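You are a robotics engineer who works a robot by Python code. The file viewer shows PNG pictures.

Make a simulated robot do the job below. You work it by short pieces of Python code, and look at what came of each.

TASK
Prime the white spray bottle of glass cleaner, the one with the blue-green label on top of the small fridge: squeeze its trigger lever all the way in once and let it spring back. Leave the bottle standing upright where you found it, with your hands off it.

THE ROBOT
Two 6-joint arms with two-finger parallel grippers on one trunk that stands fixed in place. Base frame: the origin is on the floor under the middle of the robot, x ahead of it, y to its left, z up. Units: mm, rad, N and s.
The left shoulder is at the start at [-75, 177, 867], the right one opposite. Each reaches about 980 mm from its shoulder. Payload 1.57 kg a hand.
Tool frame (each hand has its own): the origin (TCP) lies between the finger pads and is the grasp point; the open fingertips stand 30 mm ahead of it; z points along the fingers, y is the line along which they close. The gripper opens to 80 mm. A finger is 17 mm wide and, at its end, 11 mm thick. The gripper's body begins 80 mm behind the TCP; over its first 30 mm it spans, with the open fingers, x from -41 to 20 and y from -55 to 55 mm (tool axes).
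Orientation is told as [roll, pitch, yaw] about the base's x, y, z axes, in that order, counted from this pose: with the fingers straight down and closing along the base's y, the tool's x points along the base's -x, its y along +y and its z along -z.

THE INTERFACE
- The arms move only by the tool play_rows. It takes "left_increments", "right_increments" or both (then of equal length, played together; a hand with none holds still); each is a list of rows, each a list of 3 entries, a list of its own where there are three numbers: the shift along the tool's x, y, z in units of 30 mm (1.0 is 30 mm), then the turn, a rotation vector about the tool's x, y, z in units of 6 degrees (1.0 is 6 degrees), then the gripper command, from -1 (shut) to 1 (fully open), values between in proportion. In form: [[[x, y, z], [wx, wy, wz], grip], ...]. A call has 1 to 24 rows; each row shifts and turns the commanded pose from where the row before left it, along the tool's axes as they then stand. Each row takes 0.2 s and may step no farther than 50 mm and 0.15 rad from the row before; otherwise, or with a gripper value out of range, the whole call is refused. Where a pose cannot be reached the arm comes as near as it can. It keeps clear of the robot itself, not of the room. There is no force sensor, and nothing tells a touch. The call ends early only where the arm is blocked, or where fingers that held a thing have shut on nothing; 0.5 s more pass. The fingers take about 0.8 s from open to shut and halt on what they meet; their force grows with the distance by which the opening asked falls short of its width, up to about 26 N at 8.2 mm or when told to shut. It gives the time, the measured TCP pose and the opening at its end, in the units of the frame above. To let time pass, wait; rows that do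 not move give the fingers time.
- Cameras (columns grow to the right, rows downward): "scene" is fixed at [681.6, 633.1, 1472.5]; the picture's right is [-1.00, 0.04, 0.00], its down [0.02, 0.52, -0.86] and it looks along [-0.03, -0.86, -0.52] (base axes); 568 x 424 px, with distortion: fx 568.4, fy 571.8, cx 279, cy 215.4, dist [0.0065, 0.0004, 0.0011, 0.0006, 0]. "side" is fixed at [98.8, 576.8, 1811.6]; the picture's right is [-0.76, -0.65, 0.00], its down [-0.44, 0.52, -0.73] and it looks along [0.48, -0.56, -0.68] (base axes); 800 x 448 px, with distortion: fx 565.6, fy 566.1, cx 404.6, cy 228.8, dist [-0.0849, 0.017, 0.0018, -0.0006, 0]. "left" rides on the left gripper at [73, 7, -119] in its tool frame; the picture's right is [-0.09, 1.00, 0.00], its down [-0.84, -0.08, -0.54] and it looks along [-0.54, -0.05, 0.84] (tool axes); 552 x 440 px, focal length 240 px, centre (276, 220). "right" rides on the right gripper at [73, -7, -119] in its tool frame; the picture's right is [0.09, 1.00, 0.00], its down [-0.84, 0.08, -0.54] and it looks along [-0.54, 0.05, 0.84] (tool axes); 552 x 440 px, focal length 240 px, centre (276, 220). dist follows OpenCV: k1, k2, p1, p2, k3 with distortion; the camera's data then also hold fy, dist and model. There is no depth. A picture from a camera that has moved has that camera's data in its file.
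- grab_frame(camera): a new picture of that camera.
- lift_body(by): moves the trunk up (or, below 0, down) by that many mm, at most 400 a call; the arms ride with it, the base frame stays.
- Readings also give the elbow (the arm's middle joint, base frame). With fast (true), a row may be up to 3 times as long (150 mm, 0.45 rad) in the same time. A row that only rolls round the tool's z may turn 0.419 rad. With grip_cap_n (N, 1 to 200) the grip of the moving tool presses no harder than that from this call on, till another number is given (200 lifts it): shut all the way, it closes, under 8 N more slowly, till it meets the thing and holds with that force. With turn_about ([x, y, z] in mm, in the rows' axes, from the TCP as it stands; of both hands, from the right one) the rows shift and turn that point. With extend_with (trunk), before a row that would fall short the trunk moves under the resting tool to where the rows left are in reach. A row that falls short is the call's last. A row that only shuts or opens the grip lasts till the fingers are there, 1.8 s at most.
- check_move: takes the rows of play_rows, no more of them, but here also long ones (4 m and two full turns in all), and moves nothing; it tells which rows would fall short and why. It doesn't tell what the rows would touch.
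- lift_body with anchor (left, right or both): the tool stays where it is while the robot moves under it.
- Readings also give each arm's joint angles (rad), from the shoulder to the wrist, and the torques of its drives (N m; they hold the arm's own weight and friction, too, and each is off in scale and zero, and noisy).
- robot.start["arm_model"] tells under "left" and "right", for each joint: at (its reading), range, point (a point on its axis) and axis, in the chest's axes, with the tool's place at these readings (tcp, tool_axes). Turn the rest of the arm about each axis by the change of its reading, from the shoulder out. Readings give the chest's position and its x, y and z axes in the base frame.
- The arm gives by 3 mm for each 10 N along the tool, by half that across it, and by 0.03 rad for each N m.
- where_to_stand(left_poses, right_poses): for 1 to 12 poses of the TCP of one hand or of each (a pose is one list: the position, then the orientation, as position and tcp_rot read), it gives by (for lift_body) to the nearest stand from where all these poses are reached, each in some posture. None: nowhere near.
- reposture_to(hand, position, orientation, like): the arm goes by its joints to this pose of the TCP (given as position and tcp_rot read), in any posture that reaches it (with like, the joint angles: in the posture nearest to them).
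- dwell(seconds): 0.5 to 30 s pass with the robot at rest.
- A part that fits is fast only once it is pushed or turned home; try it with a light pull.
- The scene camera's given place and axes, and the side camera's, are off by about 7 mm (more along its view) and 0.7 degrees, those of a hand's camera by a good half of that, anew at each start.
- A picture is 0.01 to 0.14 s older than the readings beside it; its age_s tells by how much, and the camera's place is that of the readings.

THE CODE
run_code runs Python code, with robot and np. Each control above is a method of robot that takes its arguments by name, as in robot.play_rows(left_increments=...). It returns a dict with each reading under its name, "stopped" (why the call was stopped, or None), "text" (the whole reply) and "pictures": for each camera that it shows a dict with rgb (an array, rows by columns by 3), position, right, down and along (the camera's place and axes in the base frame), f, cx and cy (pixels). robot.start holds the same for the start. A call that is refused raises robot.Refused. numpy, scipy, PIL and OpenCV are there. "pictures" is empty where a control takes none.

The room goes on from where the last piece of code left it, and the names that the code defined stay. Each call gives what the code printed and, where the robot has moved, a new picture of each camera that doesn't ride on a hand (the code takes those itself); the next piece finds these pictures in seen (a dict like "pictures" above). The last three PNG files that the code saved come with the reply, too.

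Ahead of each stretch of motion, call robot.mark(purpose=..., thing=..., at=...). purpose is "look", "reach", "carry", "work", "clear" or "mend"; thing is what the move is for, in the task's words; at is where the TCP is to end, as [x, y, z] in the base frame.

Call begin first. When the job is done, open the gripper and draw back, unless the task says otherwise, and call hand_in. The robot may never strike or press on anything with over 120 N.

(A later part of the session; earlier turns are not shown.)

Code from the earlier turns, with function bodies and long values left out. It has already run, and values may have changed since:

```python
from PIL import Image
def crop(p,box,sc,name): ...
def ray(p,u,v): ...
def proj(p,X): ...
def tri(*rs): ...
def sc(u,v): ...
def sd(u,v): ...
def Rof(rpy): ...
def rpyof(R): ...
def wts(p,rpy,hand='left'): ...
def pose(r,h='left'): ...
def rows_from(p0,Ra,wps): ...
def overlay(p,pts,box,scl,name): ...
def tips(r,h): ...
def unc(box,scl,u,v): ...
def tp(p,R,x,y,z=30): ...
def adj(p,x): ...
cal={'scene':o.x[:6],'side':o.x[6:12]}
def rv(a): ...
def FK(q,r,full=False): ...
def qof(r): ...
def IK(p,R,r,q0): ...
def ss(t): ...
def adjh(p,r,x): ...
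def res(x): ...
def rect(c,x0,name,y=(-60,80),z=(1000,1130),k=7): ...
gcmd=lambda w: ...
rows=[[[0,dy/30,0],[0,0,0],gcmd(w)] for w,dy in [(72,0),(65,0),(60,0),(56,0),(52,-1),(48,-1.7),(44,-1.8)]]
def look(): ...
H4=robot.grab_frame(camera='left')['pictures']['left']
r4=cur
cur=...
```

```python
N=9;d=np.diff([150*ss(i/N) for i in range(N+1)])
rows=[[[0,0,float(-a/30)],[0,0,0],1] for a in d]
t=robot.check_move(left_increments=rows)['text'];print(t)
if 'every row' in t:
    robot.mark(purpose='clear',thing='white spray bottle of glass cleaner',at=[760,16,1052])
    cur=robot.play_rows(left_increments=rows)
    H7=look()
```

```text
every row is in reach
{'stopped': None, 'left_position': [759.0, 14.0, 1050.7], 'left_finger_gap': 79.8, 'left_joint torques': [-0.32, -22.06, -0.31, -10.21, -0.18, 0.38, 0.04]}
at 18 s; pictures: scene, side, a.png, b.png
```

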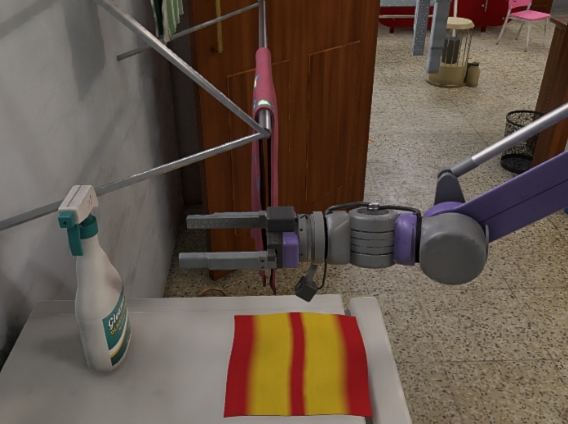

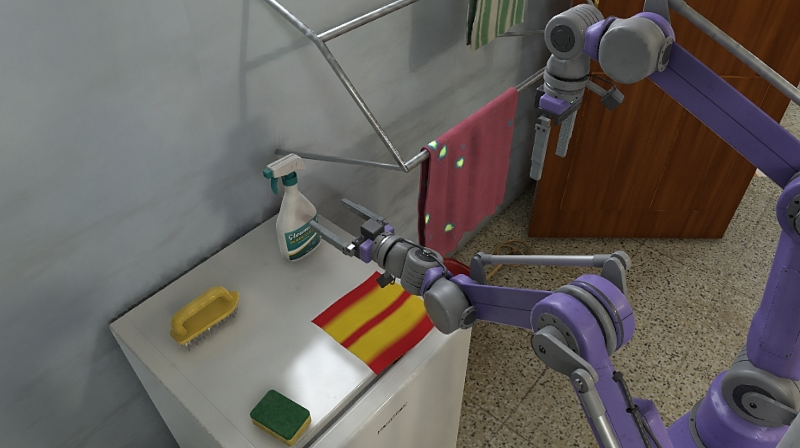

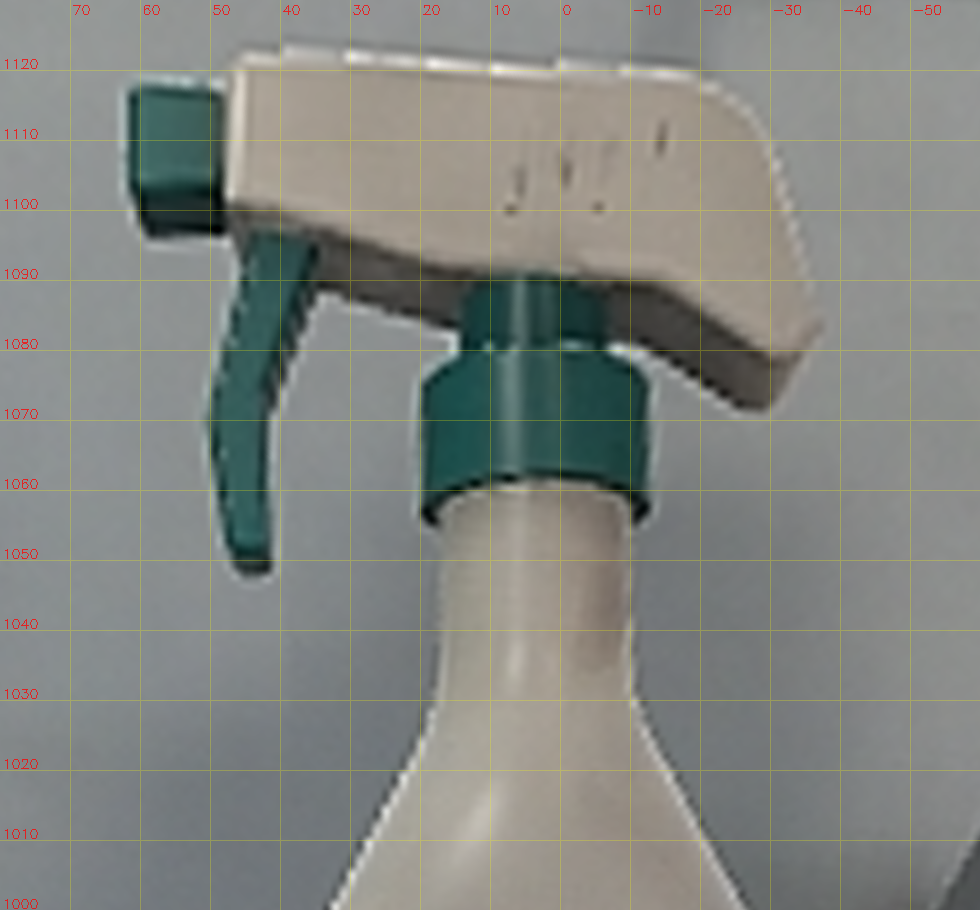

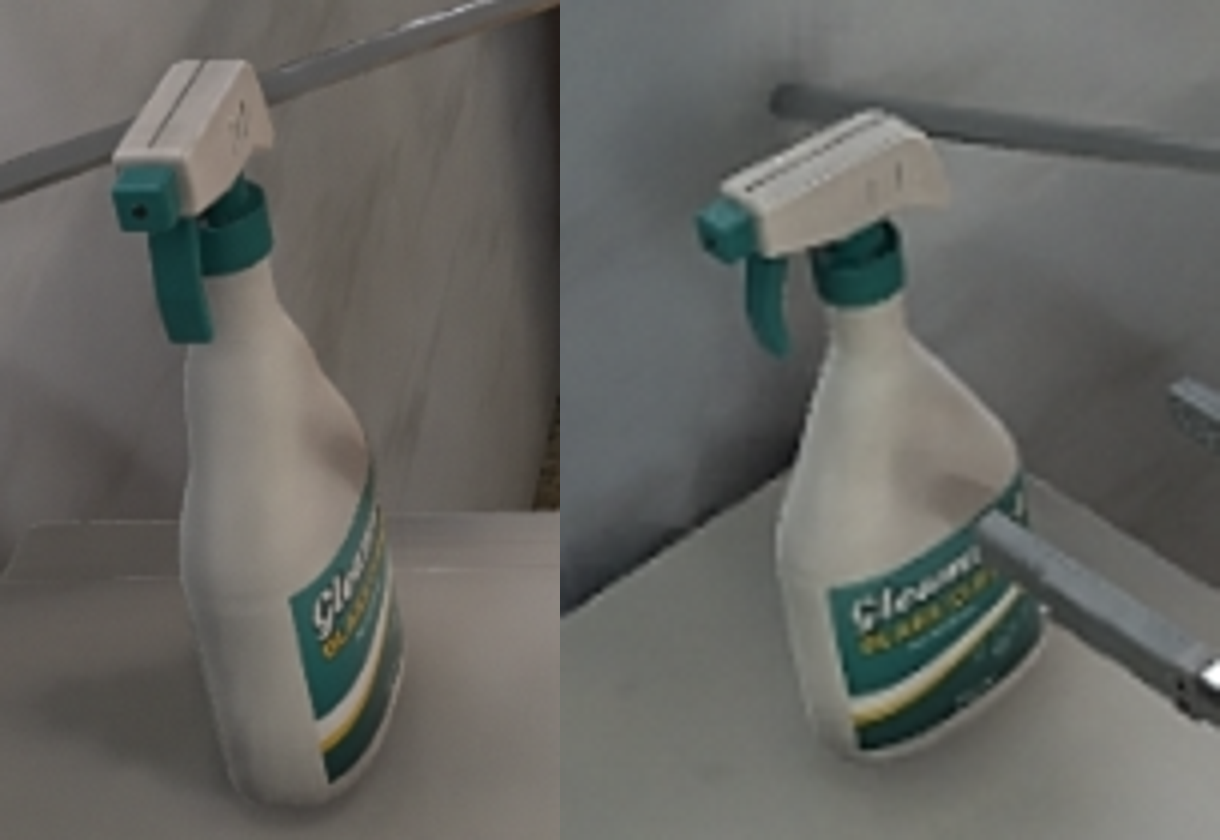

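Request:
hand_in()

```text
Handed in.
```

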